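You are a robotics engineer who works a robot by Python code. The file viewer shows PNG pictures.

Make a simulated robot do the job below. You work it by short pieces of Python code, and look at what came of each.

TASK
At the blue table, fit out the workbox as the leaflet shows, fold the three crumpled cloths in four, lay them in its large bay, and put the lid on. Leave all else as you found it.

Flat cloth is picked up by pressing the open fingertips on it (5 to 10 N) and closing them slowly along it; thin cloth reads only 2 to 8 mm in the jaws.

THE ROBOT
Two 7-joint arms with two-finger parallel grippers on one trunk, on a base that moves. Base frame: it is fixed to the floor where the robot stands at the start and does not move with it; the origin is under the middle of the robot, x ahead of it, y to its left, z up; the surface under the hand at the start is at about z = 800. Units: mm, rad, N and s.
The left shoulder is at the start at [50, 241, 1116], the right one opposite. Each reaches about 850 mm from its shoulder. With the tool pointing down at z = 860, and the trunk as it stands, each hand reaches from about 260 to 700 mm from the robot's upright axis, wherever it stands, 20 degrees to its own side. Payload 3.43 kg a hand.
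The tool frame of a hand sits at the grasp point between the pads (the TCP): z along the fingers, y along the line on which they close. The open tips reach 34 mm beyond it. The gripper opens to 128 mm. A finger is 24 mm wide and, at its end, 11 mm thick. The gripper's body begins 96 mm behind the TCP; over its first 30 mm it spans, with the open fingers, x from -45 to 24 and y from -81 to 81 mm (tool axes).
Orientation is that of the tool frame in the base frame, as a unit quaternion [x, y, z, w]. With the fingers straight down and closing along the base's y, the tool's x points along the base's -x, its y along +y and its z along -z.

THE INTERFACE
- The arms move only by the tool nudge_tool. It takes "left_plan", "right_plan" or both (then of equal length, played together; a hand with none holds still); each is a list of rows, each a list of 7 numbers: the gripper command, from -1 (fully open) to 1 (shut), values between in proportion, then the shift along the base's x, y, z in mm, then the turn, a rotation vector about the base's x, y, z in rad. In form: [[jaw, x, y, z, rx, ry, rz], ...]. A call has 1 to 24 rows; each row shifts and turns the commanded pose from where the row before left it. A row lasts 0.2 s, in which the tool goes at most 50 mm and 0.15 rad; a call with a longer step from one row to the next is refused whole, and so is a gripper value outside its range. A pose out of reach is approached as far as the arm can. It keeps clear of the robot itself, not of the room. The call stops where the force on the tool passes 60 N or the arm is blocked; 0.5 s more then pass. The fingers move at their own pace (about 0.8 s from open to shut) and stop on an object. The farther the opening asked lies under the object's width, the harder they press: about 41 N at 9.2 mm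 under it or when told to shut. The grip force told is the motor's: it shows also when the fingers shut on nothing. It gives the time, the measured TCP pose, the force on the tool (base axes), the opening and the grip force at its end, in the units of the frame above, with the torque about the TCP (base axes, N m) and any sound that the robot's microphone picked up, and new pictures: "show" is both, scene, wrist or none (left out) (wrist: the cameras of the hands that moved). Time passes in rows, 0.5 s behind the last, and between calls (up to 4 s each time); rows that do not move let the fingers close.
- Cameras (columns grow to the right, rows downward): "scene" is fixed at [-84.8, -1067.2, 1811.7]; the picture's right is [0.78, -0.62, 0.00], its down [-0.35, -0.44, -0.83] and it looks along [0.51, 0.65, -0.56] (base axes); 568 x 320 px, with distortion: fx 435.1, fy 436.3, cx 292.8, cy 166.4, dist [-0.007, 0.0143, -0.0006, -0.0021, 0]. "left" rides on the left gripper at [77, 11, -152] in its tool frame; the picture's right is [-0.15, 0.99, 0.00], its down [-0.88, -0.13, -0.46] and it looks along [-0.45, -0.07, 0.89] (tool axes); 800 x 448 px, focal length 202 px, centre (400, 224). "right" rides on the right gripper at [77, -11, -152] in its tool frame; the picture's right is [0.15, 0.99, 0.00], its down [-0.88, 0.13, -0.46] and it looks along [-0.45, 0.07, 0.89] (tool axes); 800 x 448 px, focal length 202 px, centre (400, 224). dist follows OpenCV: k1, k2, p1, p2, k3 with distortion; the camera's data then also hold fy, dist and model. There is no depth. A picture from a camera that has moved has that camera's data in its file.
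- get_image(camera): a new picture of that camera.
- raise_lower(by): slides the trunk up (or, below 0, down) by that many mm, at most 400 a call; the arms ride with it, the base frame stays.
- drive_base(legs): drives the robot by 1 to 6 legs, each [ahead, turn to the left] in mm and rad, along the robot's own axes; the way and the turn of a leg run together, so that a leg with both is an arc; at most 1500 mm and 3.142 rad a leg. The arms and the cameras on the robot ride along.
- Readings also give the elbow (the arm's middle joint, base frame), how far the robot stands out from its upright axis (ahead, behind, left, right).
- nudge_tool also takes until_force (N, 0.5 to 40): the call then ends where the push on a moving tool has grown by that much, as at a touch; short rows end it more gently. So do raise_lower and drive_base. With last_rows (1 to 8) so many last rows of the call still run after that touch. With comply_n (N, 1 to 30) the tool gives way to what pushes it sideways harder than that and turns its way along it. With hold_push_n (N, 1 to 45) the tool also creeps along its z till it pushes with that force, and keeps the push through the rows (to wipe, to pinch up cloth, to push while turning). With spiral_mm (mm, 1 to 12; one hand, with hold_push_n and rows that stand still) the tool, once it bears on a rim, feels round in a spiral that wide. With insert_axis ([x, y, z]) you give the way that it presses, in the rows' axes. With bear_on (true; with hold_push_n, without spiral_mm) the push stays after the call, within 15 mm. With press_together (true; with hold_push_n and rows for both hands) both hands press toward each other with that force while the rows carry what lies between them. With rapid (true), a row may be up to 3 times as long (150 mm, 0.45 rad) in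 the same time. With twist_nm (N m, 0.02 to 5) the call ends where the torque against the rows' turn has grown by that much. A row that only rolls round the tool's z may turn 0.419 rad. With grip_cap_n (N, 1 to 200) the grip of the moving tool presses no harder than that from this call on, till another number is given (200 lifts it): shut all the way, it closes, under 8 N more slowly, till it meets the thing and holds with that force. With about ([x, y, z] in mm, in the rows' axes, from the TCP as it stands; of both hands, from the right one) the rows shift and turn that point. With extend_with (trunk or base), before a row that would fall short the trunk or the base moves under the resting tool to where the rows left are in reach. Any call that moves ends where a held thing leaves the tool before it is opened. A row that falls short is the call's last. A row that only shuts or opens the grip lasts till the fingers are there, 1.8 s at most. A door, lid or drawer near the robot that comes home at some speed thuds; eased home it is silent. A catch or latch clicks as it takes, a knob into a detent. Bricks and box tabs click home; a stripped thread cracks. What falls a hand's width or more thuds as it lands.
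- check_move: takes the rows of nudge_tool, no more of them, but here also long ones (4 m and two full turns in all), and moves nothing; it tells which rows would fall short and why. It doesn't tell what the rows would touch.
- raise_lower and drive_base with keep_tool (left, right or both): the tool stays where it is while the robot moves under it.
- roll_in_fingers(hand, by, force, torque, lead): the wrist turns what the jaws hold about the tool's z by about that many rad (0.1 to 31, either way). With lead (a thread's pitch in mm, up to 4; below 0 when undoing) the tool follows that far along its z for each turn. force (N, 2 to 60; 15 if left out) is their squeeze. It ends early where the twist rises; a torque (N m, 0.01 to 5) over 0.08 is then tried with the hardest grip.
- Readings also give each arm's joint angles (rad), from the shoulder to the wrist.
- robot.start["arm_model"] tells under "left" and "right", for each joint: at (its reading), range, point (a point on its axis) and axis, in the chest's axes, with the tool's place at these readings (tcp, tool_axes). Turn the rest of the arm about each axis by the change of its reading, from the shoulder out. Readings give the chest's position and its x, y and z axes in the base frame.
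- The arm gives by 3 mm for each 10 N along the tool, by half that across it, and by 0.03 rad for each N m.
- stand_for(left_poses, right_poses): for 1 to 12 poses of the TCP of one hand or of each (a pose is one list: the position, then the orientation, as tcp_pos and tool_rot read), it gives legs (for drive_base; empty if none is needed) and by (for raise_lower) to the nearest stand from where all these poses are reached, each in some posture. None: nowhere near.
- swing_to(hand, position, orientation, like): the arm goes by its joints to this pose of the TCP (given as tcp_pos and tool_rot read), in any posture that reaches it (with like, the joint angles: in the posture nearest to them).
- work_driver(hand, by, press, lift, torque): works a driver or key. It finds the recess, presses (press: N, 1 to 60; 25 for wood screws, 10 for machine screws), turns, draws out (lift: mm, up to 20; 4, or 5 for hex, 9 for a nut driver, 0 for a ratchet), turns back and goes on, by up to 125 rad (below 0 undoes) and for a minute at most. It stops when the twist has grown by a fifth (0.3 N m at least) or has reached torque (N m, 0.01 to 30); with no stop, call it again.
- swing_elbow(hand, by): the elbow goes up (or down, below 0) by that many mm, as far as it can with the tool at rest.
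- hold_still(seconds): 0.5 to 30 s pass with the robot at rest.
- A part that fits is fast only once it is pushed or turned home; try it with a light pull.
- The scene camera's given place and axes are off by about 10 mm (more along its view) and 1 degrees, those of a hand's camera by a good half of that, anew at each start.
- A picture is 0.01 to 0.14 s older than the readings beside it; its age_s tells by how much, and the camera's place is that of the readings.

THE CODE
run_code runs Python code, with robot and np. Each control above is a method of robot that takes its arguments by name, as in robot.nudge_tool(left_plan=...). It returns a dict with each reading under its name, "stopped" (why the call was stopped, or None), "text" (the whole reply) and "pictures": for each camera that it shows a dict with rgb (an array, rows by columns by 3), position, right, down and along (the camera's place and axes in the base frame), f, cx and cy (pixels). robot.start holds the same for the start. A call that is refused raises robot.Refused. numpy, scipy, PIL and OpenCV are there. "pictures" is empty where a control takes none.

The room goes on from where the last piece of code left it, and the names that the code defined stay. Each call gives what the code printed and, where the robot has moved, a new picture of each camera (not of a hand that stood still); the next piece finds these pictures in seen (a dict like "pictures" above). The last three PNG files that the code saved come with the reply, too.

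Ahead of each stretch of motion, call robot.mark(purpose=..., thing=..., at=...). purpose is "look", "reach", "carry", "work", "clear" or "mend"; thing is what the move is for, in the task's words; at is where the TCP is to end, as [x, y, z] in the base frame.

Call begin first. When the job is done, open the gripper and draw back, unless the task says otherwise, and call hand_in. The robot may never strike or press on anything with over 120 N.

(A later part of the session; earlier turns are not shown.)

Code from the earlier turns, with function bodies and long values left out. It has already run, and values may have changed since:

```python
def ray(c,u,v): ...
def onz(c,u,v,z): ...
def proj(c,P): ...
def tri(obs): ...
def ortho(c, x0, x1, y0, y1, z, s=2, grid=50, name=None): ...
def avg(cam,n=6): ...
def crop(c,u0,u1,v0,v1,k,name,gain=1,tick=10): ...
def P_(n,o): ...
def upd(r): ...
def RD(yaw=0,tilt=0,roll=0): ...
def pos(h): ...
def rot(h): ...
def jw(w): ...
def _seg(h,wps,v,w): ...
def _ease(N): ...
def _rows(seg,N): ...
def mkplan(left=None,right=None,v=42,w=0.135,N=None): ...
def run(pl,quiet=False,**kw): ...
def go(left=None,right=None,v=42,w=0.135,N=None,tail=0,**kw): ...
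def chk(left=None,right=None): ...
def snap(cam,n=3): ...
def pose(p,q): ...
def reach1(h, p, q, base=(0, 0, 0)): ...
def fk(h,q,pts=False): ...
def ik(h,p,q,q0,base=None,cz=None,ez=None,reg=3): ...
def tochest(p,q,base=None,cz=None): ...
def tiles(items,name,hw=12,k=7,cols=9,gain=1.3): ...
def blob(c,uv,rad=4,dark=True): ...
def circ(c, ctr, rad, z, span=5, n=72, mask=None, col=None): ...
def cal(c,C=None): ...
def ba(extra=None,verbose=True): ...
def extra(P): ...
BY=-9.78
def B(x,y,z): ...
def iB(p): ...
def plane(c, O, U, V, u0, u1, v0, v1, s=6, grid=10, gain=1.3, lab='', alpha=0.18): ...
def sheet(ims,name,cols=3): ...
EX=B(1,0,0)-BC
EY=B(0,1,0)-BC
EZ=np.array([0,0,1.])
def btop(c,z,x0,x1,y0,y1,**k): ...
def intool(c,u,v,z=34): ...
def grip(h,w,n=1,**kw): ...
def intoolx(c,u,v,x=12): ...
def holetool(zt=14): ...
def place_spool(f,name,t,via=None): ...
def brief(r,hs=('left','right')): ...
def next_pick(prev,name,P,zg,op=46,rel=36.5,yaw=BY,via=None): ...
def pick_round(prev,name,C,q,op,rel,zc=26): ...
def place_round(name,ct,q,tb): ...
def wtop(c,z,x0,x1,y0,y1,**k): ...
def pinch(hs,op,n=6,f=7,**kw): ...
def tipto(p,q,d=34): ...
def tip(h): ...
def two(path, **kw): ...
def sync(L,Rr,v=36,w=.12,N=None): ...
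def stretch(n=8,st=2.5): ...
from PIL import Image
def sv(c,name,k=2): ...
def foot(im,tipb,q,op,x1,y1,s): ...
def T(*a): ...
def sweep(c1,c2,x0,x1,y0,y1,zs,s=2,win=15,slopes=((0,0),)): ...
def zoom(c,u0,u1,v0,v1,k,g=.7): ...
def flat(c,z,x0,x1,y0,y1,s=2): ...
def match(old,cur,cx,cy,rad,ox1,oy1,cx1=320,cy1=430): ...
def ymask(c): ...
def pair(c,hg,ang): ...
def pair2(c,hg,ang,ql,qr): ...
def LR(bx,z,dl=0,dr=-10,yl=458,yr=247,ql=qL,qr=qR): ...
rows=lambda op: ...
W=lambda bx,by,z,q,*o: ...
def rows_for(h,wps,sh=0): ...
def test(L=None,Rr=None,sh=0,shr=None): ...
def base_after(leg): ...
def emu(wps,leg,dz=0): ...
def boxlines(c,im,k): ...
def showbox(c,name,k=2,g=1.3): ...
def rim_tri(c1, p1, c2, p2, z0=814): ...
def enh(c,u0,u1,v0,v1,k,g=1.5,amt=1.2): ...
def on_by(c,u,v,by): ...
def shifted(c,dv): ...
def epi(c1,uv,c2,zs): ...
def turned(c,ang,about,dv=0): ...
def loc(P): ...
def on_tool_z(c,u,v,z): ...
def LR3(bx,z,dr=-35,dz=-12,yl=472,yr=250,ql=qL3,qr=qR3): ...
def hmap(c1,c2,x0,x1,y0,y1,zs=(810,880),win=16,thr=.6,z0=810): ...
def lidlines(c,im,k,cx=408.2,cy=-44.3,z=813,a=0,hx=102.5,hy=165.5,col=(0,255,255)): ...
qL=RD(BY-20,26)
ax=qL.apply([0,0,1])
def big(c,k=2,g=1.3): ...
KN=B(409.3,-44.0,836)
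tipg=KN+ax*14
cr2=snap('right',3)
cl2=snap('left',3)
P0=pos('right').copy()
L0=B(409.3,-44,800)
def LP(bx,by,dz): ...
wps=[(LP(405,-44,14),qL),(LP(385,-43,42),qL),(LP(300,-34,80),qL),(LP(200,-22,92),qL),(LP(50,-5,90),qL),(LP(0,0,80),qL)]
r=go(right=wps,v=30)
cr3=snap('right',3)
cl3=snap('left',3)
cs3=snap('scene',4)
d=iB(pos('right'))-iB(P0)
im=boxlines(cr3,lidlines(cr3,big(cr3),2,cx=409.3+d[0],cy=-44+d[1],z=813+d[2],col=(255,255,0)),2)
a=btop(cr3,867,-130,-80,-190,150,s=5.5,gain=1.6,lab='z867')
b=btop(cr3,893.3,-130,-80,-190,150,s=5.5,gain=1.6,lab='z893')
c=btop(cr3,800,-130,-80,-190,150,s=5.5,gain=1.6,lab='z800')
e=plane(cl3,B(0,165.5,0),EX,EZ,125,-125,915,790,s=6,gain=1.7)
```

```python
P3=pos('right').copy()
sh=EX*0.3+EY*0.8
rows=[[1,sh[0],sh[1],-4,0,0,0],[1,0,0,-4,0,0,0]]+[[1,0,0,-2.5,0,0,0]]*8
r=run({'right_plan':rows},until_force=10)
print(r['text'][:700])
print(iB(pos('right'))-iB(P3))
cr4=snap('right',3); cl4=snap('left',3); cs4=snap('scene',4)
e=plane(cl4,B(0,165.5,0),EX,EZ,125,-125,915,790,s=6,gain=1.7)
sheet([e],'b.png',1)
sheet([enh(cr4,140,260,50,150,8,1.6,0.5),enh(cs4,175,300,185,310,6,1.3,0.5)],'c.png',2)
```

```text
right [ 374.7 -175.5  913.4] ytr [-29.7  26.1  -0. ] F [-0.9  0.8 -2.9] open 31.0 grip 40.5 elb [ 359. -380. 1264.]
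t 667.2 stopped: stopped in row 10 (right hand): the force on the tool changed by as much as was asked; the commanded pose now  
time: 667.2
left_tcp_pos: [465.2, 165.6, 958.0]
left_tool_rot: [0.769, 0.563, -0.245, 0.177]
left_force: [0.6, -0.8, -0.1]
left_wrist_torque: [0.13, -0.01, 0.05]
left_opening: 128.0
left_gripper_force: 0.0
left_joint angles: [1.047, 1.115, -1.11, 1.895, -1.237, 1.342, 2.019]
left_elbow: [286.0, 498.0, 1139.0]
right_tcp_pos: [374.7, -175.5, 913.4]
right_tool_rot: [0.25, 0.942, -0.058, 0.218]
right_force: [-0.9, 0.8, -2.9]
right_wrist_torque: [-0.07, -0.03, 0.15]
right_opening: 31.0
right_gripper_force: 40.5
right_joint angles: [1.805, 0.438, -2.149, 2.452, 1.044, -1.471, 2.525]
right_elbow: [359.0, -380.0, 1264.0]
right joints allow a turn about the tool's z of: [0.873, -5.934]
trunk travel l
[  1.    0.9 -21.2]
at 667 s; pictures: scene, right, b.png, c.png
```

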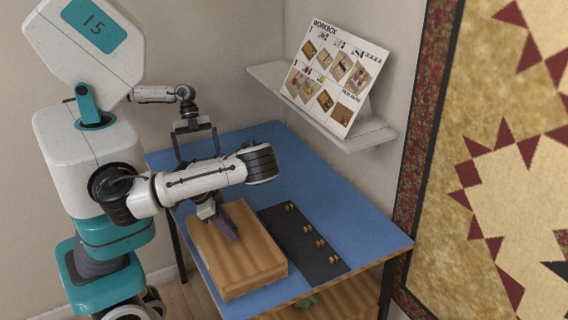

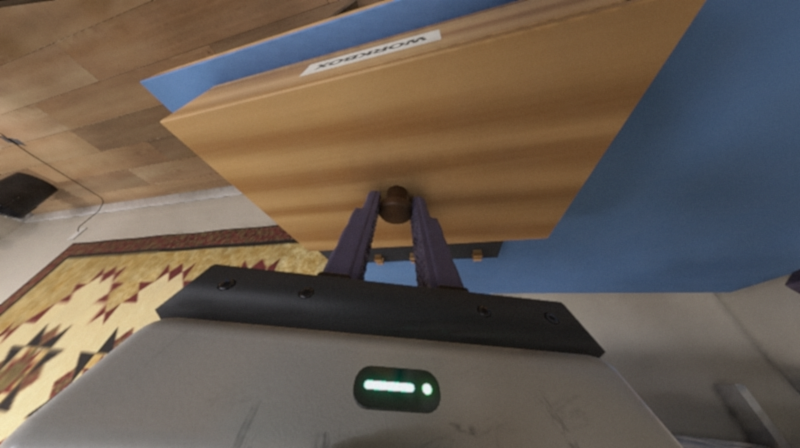

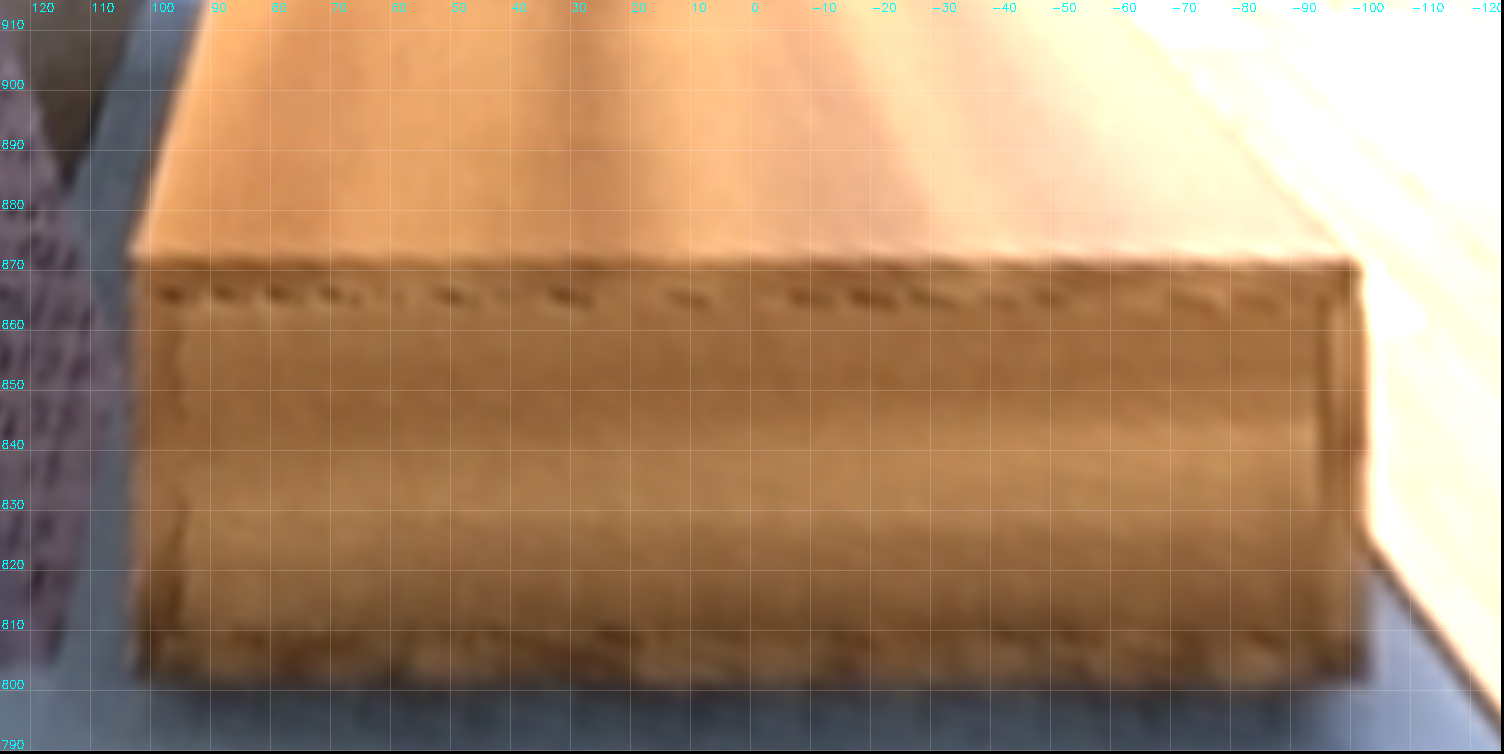

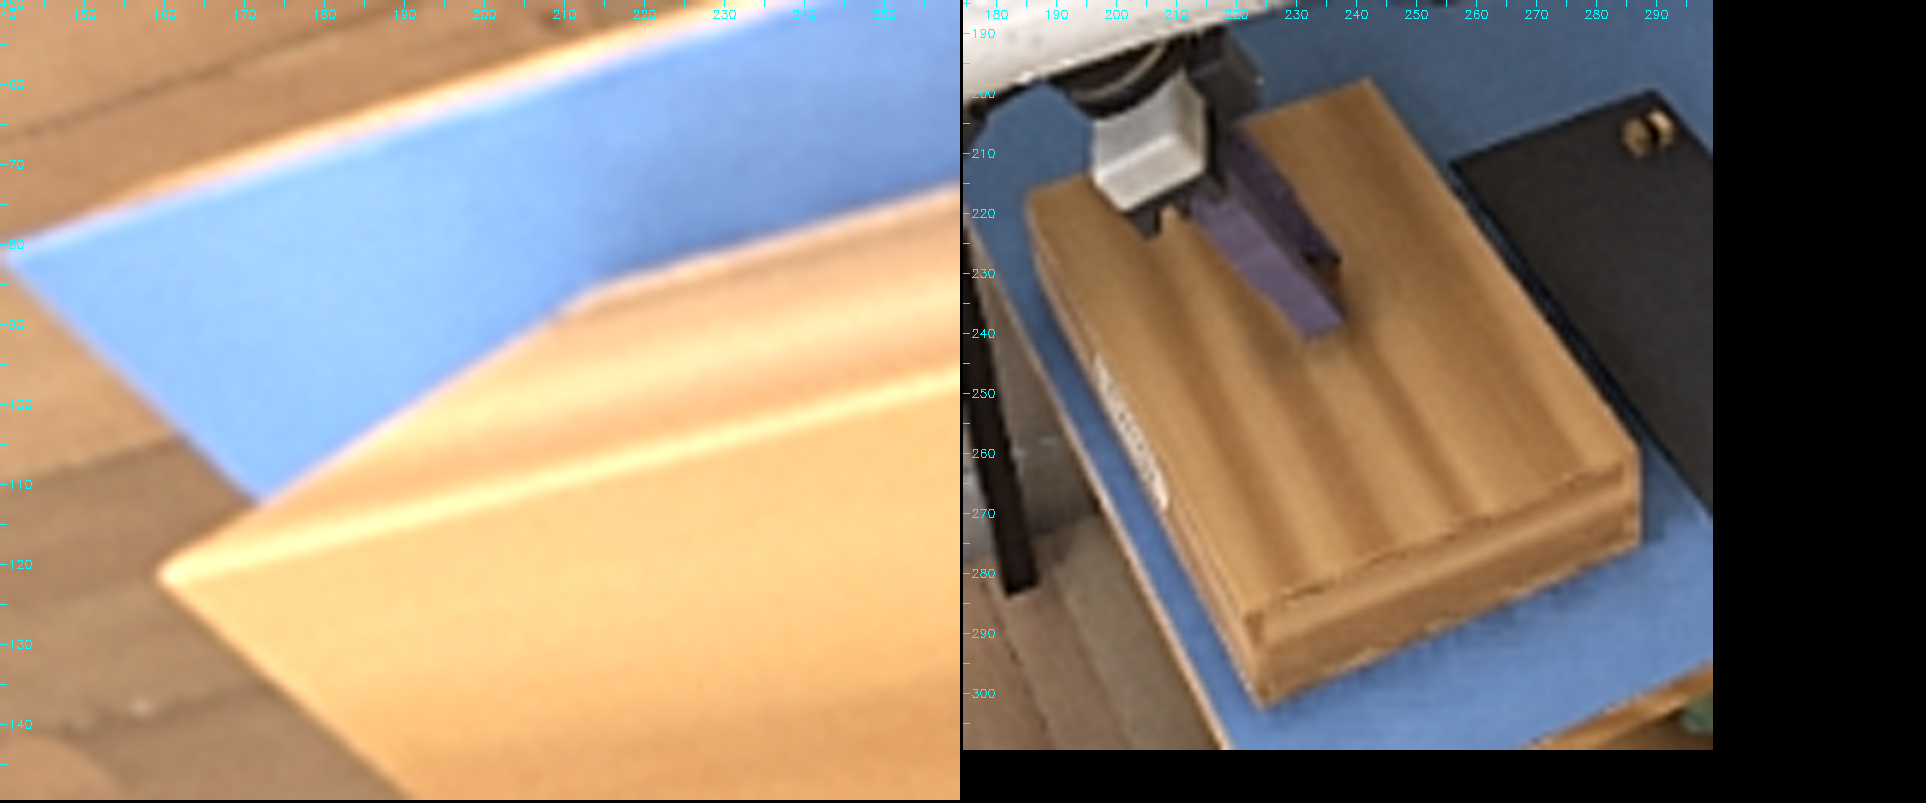

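```python
print(r['text'][700:]); print(r['stopped'])
P4=pos('right').copy()
robot.mark(purpose='work',thing='lid',at=[float(x) for x in P4-[0,0,3]])
r=run({'right_plan':[[1,0,0,-2,0,0,0]]*4+[[1,0,0,0,0,0,0]]*2})
print(r['text'][-700:])
print(iB(pos('right'))-iB(P4))
cr5=snap('right',3); cl5=snap('left',3); cs5=snap('scene',4)
e=plane(cl5,B(0,165.5,0),EX,EZ,125,-125,915,790,s=6,gain=1.7)
sheet([e],'b.png',1)
sheet([enh(cr5,140,260,50,150,8,1.6,0.5),enh(cs5,175,300,185,310,6,1.3,0.5)],'c.png',2)
```

```text
eft (down, up): [-379.0, 22.0]
robot x, y, heading: [59.3, 3.3, -0.08]
stands out: [490.0, 280.0, 580.0, 430.0]
chest position: [57.2, 3.6, 1207.6]
chest axes: [[0.9965, -0.0839, -0.0001], [0.0839, 0.9965, 0.0001], [0.0001, -0.0001, 1.0]]
stopped in row 10 (right hand): the force on the tool changed by as much as was asked; the commanded pose now lies on the row's line, as far along as the tool got
stopped in row 10 (right hand): the force on the tool changed by as much as was asked; the commanded pose now lies on the row's line, as far along as the tool got
right [ 374.5 -175.3  913.2] ytr [-29.8  27.    0. ] F [-1.5 -3.  18.1] open 31.0 grip 41.2 elb [ 360. -377. 1262.]
t 668.4 stopped:  
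]
left_elbow: [286.0, 498.0, 1139.0]
right_tcp_pos: [374.5, -175.3, 913.2]
right_tool_rot: [0.25, 0.94, -0.06, 0.226]
right_force: [-1.5, -3.0, 18.1]
right_mean force: [-1.73, -2.87, 18.23]
right_wrist_torque: [-0.19, -0.13, 0.15]
right_opening: 31.0
right_gripper_force: 41.2
right_joint angles: [1.798, 0.428, -2.15, 2.452, 1.028, -1.487, 2.541]
right_elbow: [360.0, -377.0, 1262.0]
right joints allow a turn about the tool's z of: [0.873, -5.934]
trunk travel left (down, up): [-379.0, 22.0]
robot x, y, heading: [59.3, 3.3, -0.08]
stands out: [490.0, 280.0, 580.0, 420.0]
chest position: [56.1, 3.8, 1207.7]
chest axes: [[0.9965, -0.084, 0.0011], [0.084, 0.9965, -0.0001], [-0.0011, 0.0002, 1.0]]
[-0.2  0.2 -0.2]
at 668 s; pictures: scene, b.png, c.png
```

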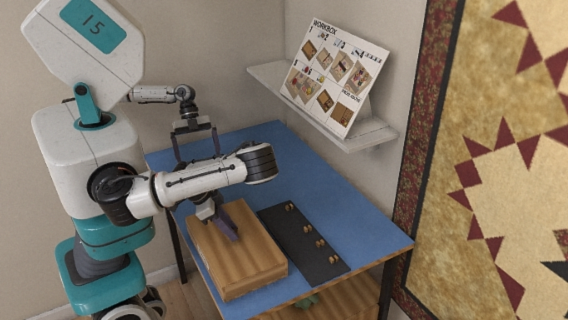

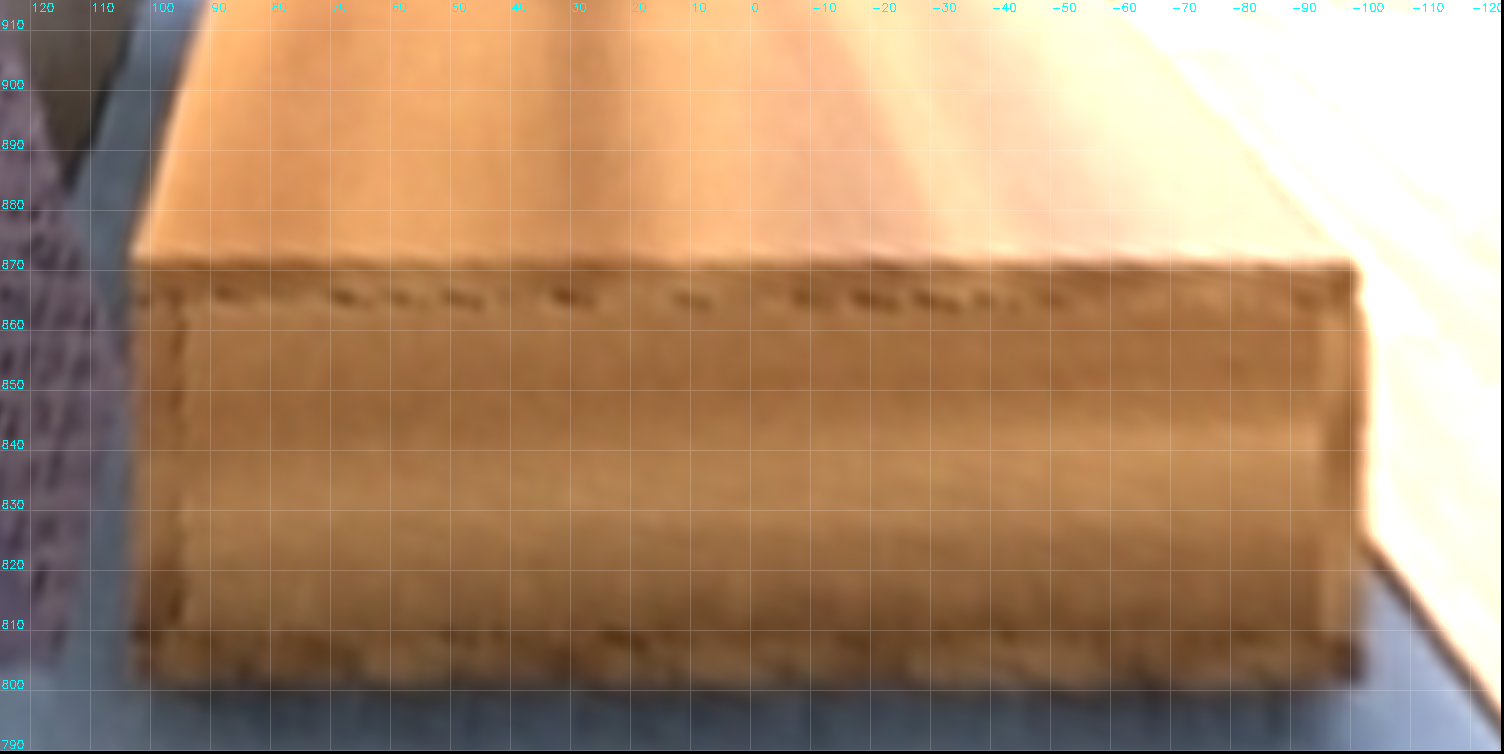

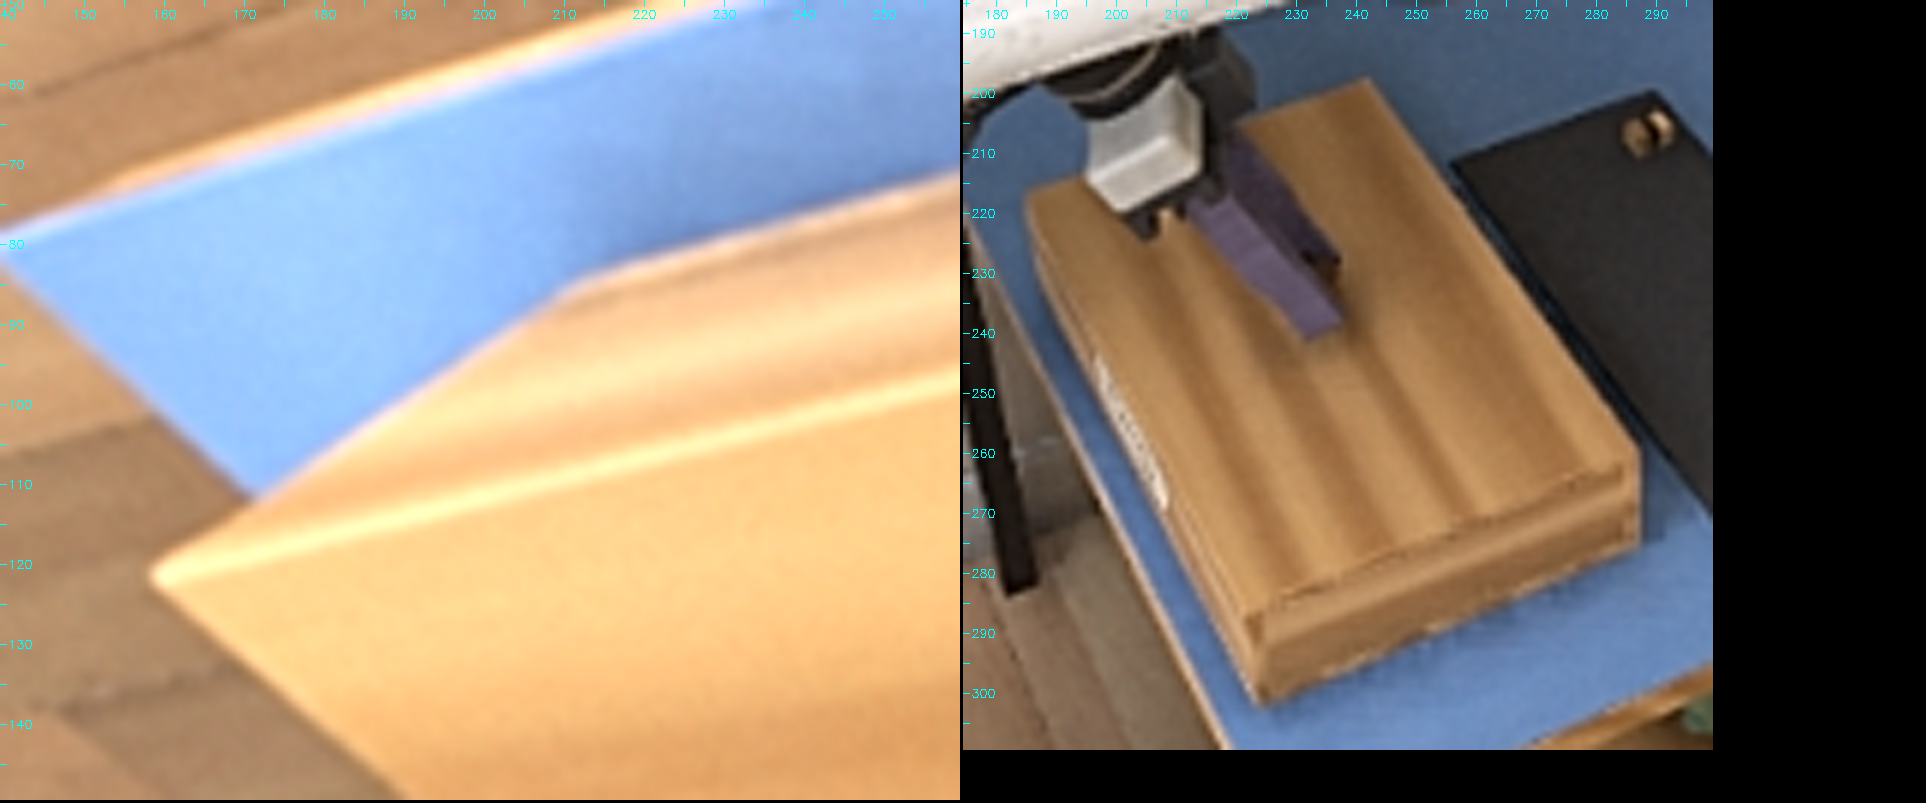

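```python
r=run({'right_plan':[[1,0,0,-2,0,0,0]]*3+[[1,0,0,0,0,0,0]]})
print(iB(pos('right'))-iB(P4), [l for l in r['text'].split('\n') if 'sound' in l or 'click' in l or 'heard' in l])
r=run({'right_plan':[[1,0,0,4.4,0,0,0]]*3})
print(iB(pos('right'))-iB(P4), [l for l in r['text'].split('\n') if 'sound' in l or 'click' in l or 'heard' in l])
q2=RD(BY-20,10)
outs=[(pos('right')+[0,0,45]+EX*4,qL,70),(B(60,-120,1010),RD(BY-10,8),80),(B(70,-300,1030),RD(BY+10,5),100)]
print(test(None,outs))
```

```text
right [ 374.4 -175.2  910.5] ytr [-29.9  27.4   0. ] F [-2.8 -4.5 27.3] open 31.4 grip 40.4 elb [ 362. -375. 1259.]
t 669.3 stopped:  
[-0.3  0.2 -2.9] []
right [ 374.1 -175.1  912.4] ytr [-29.7  26.   -0. ] F [ 0.2  0.1 -4.9] open 31.0 grip 41.2 elb [ 359. -381. 1261.]
t 670.2 stopped:  
[-0.7  0.3 -1. ] []
every row is in reach
at 670 s; pictures: scene
```

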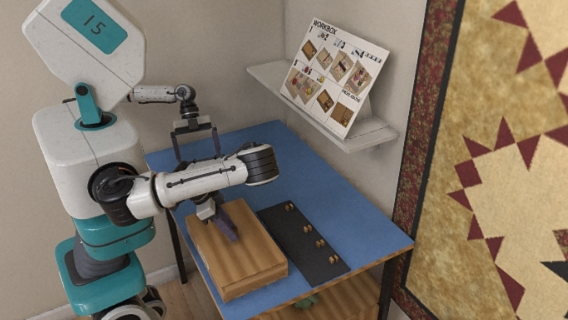

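```python
cr6=snap('right',3); cl6=snap('left',3); cs6=snap('scene',4)
e=plane(cl6,B(0,165.5,0),EX,EZ,125,-125,915,790,s=6,gain=1.7)
sheet([e],'b.png',1)
sheet([enh(cr6,140,260,50,150,8,1.6,0.5),enh(cs6,175,300,185,310,6,1.3,0.5)],'c.png',2)
sheet([enh(cr4,340,460,150,250,8,1.6,0.5),enh(cr6,340,460,150,250,8,1.6,0.5)],'a.png',2)
```

```text
at 670 s; pictures: b.png, c.png, a.png
```

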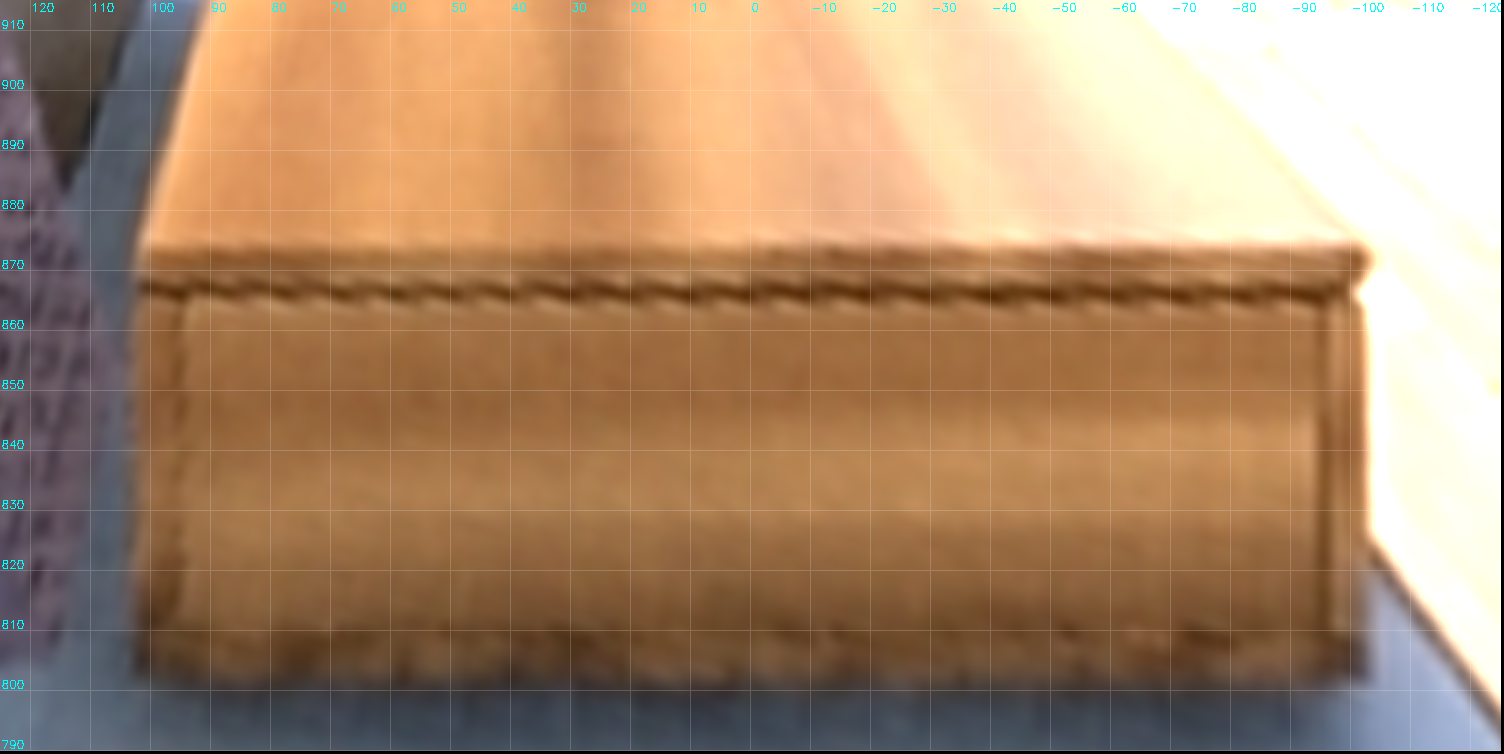

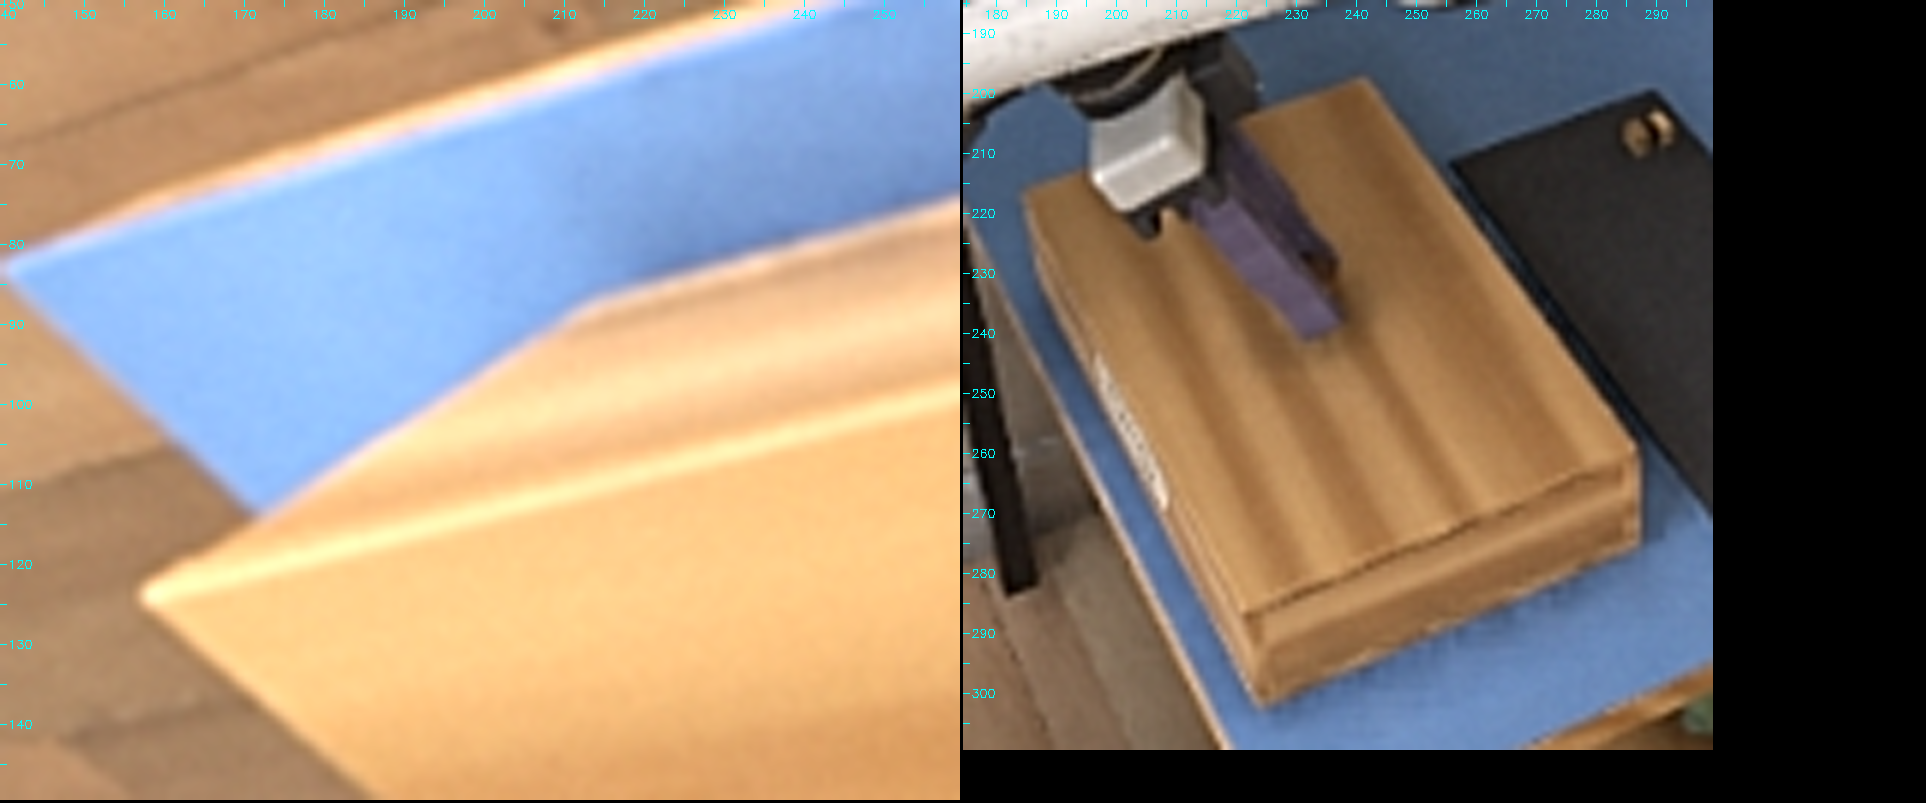

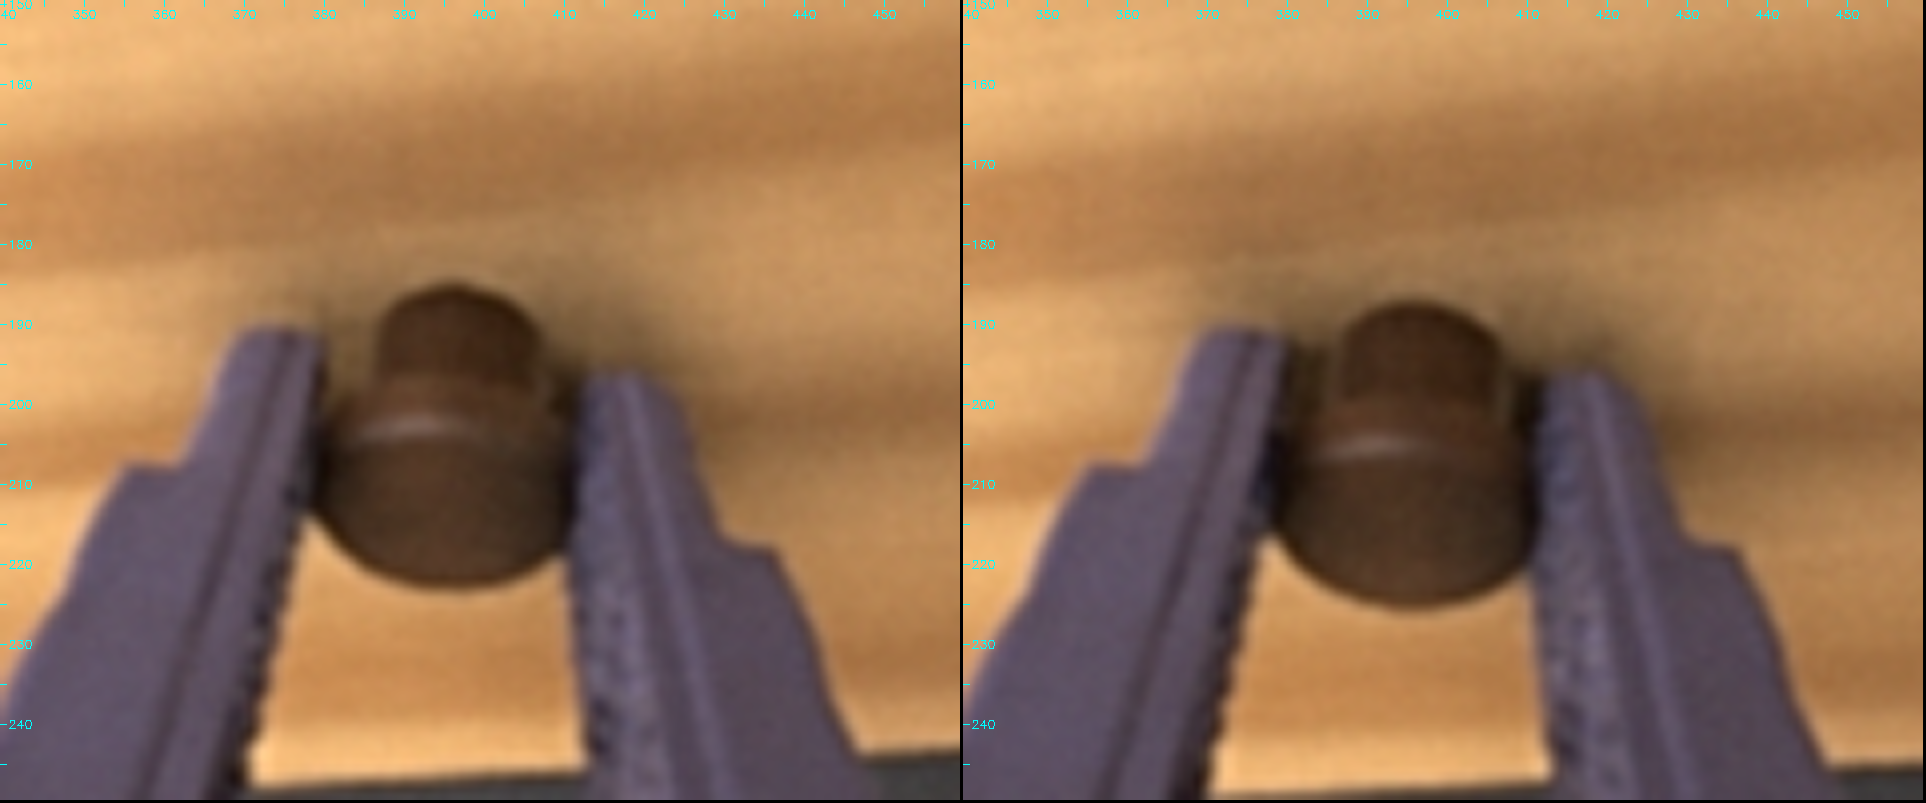

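```python
robot.mark(purpose='carry',thing='lid',at=[float(x) for x in pos('right')-[0,0,2]])
r=run({'right_plan':[[1,0.2,0,-2.5,0,0,0],[1,0.1,0,-2,0,0,0]]})
print(iB(pos('right'))-iB(P4))
cl7=snap('left',3)
sheet([plane(cl7,B(0,165.5,0),EX,EZ,125,-125,915,790,s=6,gain=1.7)],'b.png',1)
```

```text
right [ 374.4 -175.4  910.6] ytr [-29.7  26.3  -0.1] F [-0.1  0.6  3.1] open 31.0 grip 41.0 elb [ 359. -380. 1260.]
t 670.9 stopped:  
[-0.3  0.  -2.8]
at 671 s; pictures: scene, b.png
```

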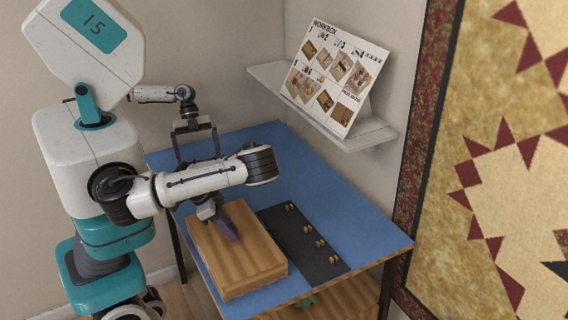

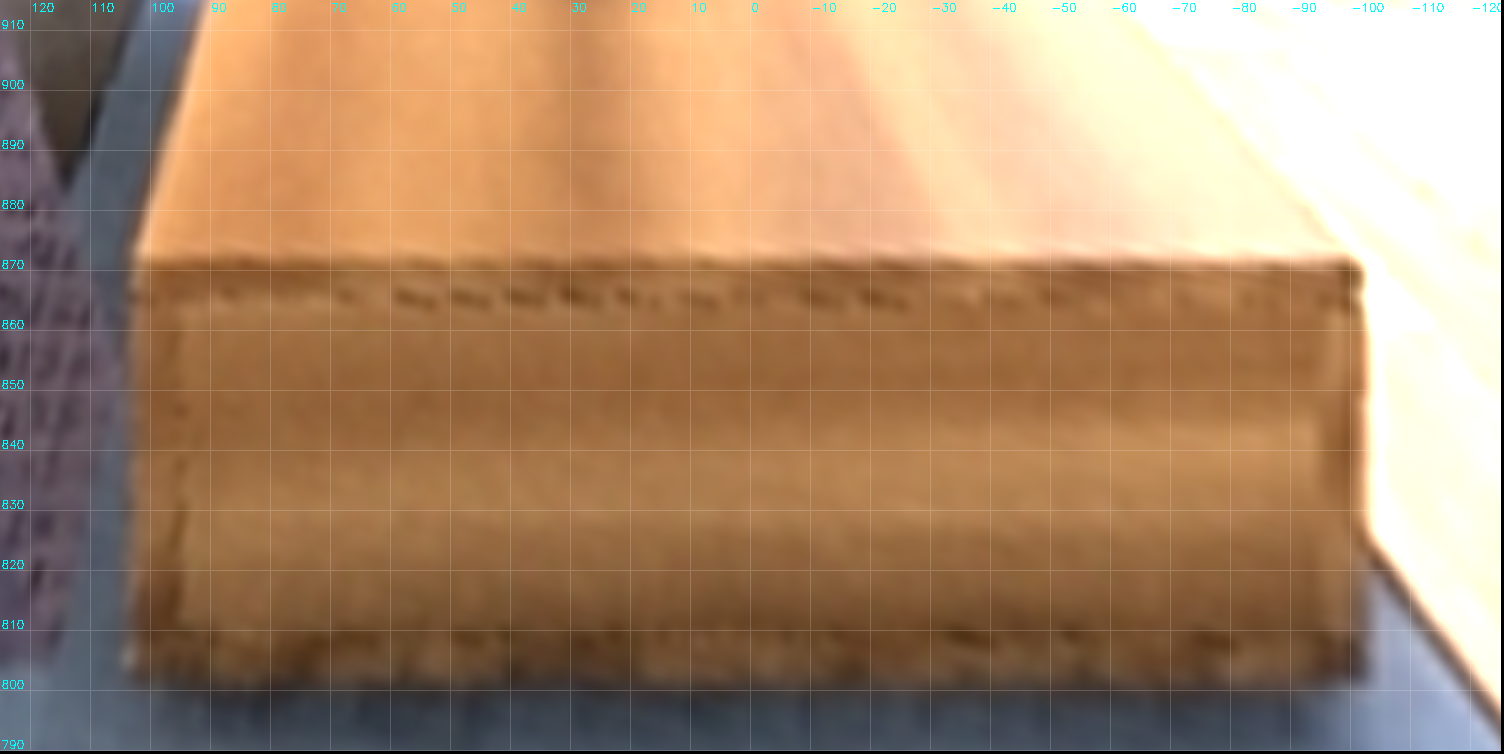

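```python
outs=[(pos('right')+[0,0,45]+EX*4,qL,80),(B(50,-120,1005),RD(BY-10,10),110),(B(70,-290,1020),RD(BY+10,5),128)]
t=test(None,outs); print(t)
assert 'every row' in t
robot.mark(purpose='clear',thing='lid',at=[float(x) for x in outs[-1][0]])
r=grip('right',62,quiet=True); print(r['right_opening'])
assert r['right_opening']>45
r=go(right=outs,v=40)
cr8=snap('right',3); cl8=snap('left',3); cs8=snap('scene',4)
Image.fromarray(big(cs8,3,1.1)).save('s.png')
sheet([plane(cl8,B(0,165.5,0),EX,EZ,125,-125,915,790,s=3.8,gain=1.7),plane(cr8,B(0,-165.5,0),EX,EZ,-125,125,915,790,s=3.8,gain=1.5)],'b.png',2)
Image.fromarray(big(cr8)).save('r.png')
```

```text
every row is in reach
62.0
right [ 401.9 -477.5 1016.8] ytr [ 0.3  4.9 -0. ] F [-0.5  0.8 -0.4] open 127.7 grip 0.1 elb [  92. -551. 1218.]
t 675.0 stopped:
at 675 s; pictures: scene, right, s.png, b.png, r.png
```

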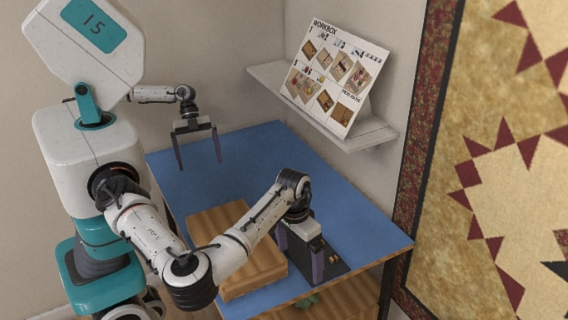

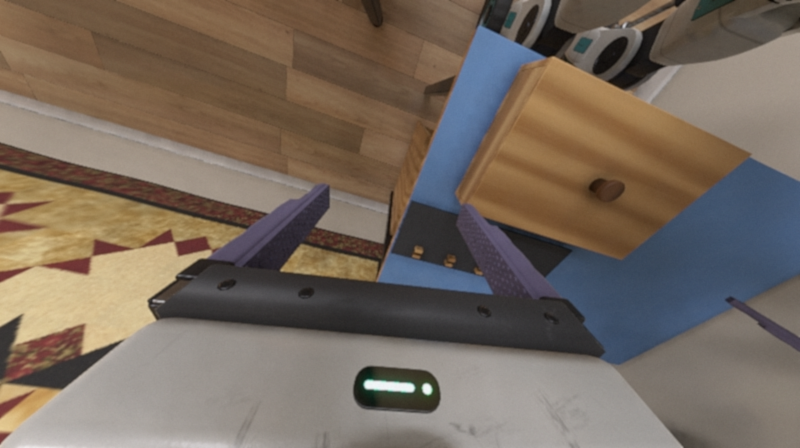

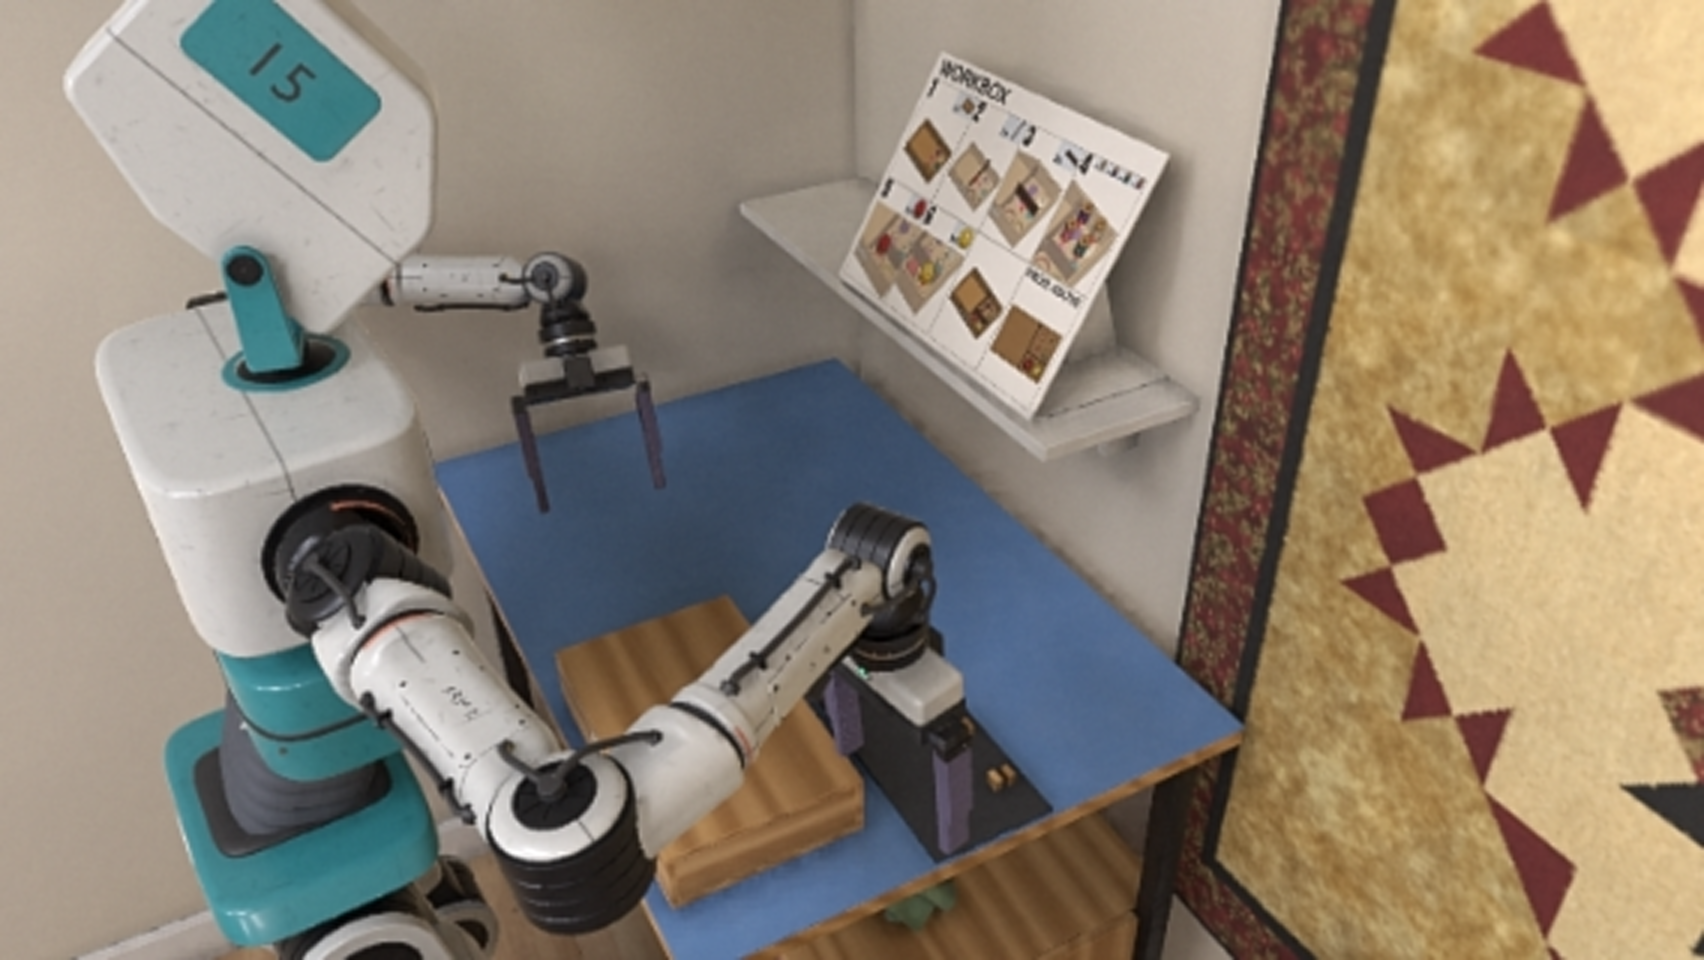

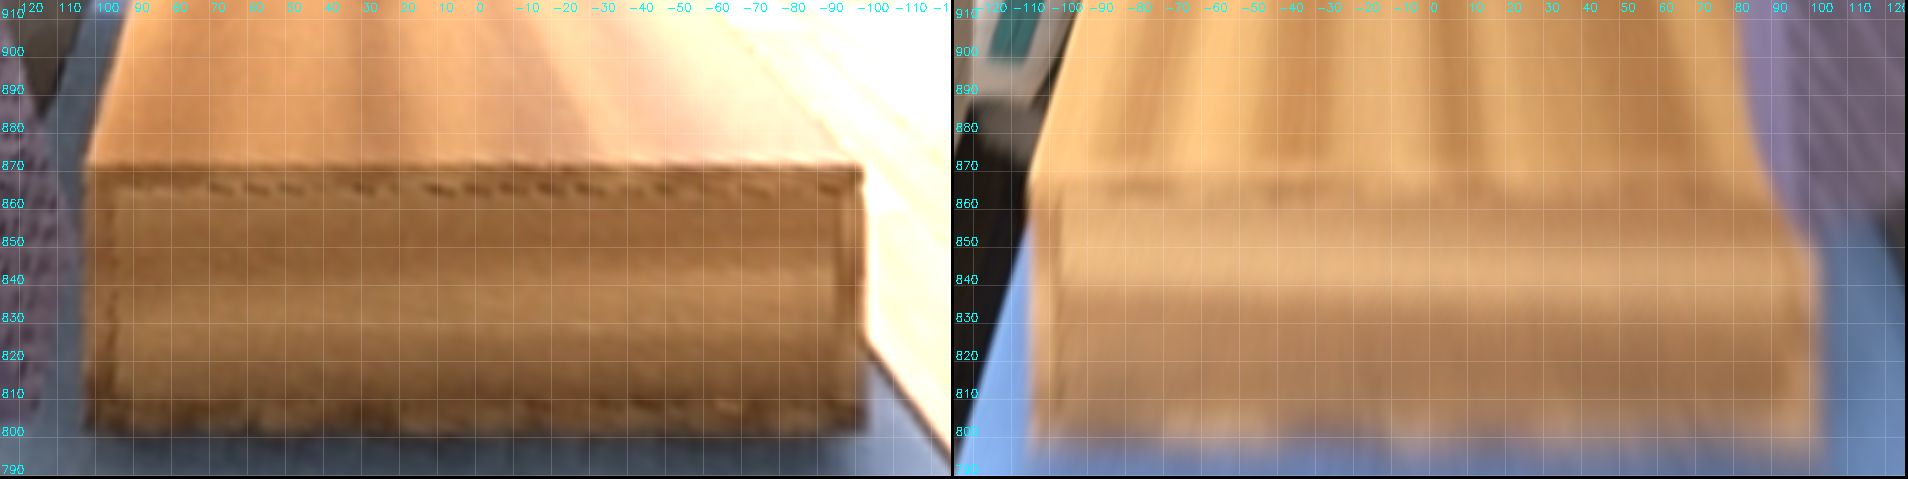

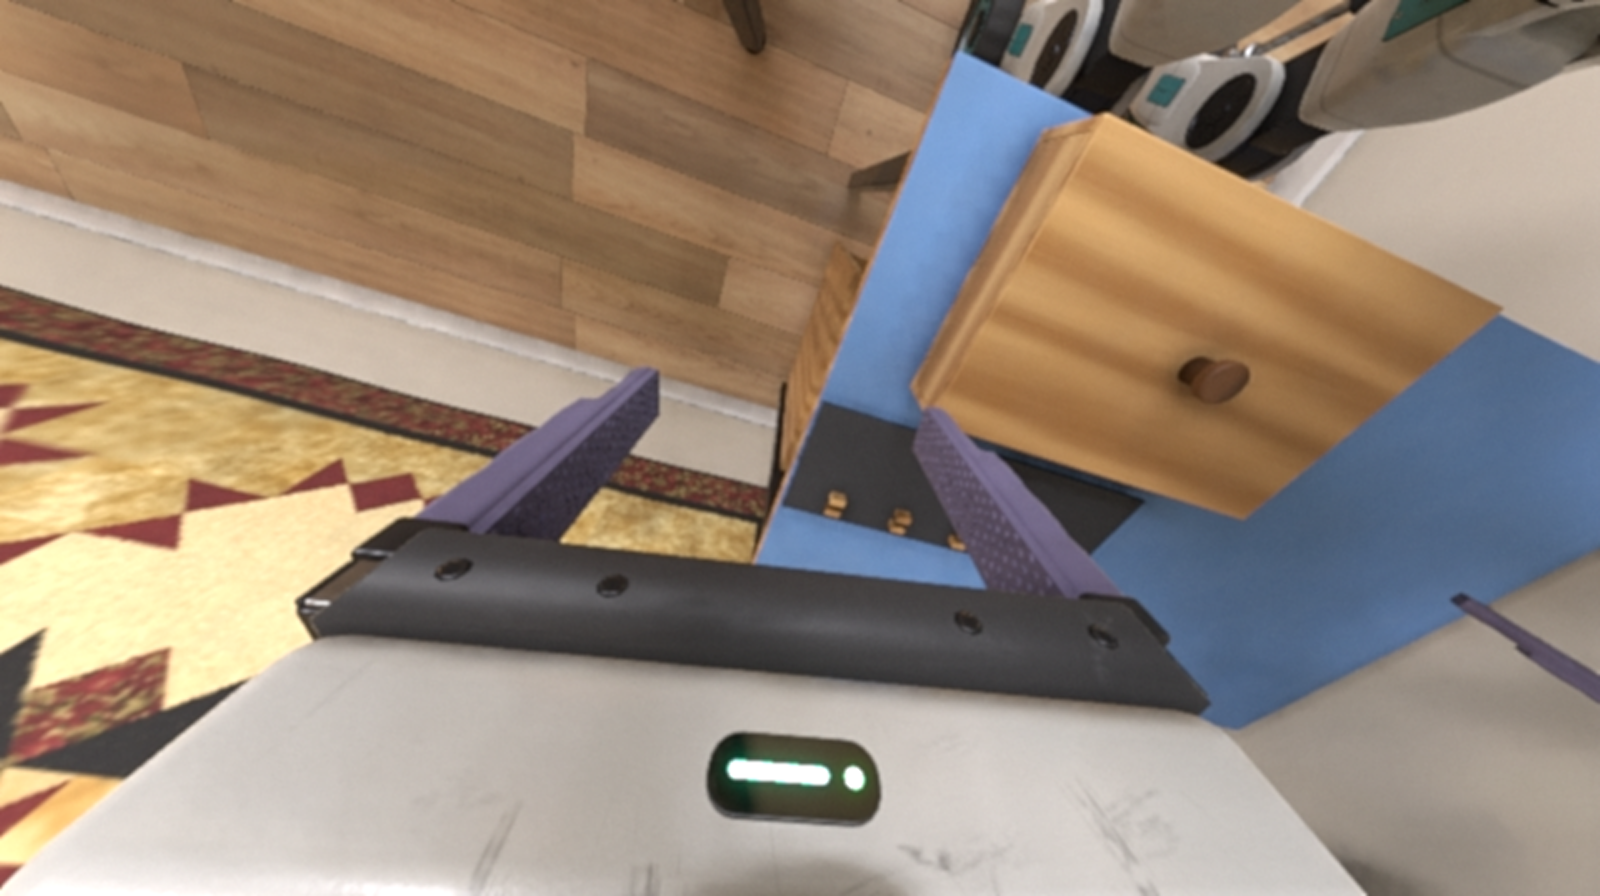

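Request:
hand_in()

```text
Handed in.
```

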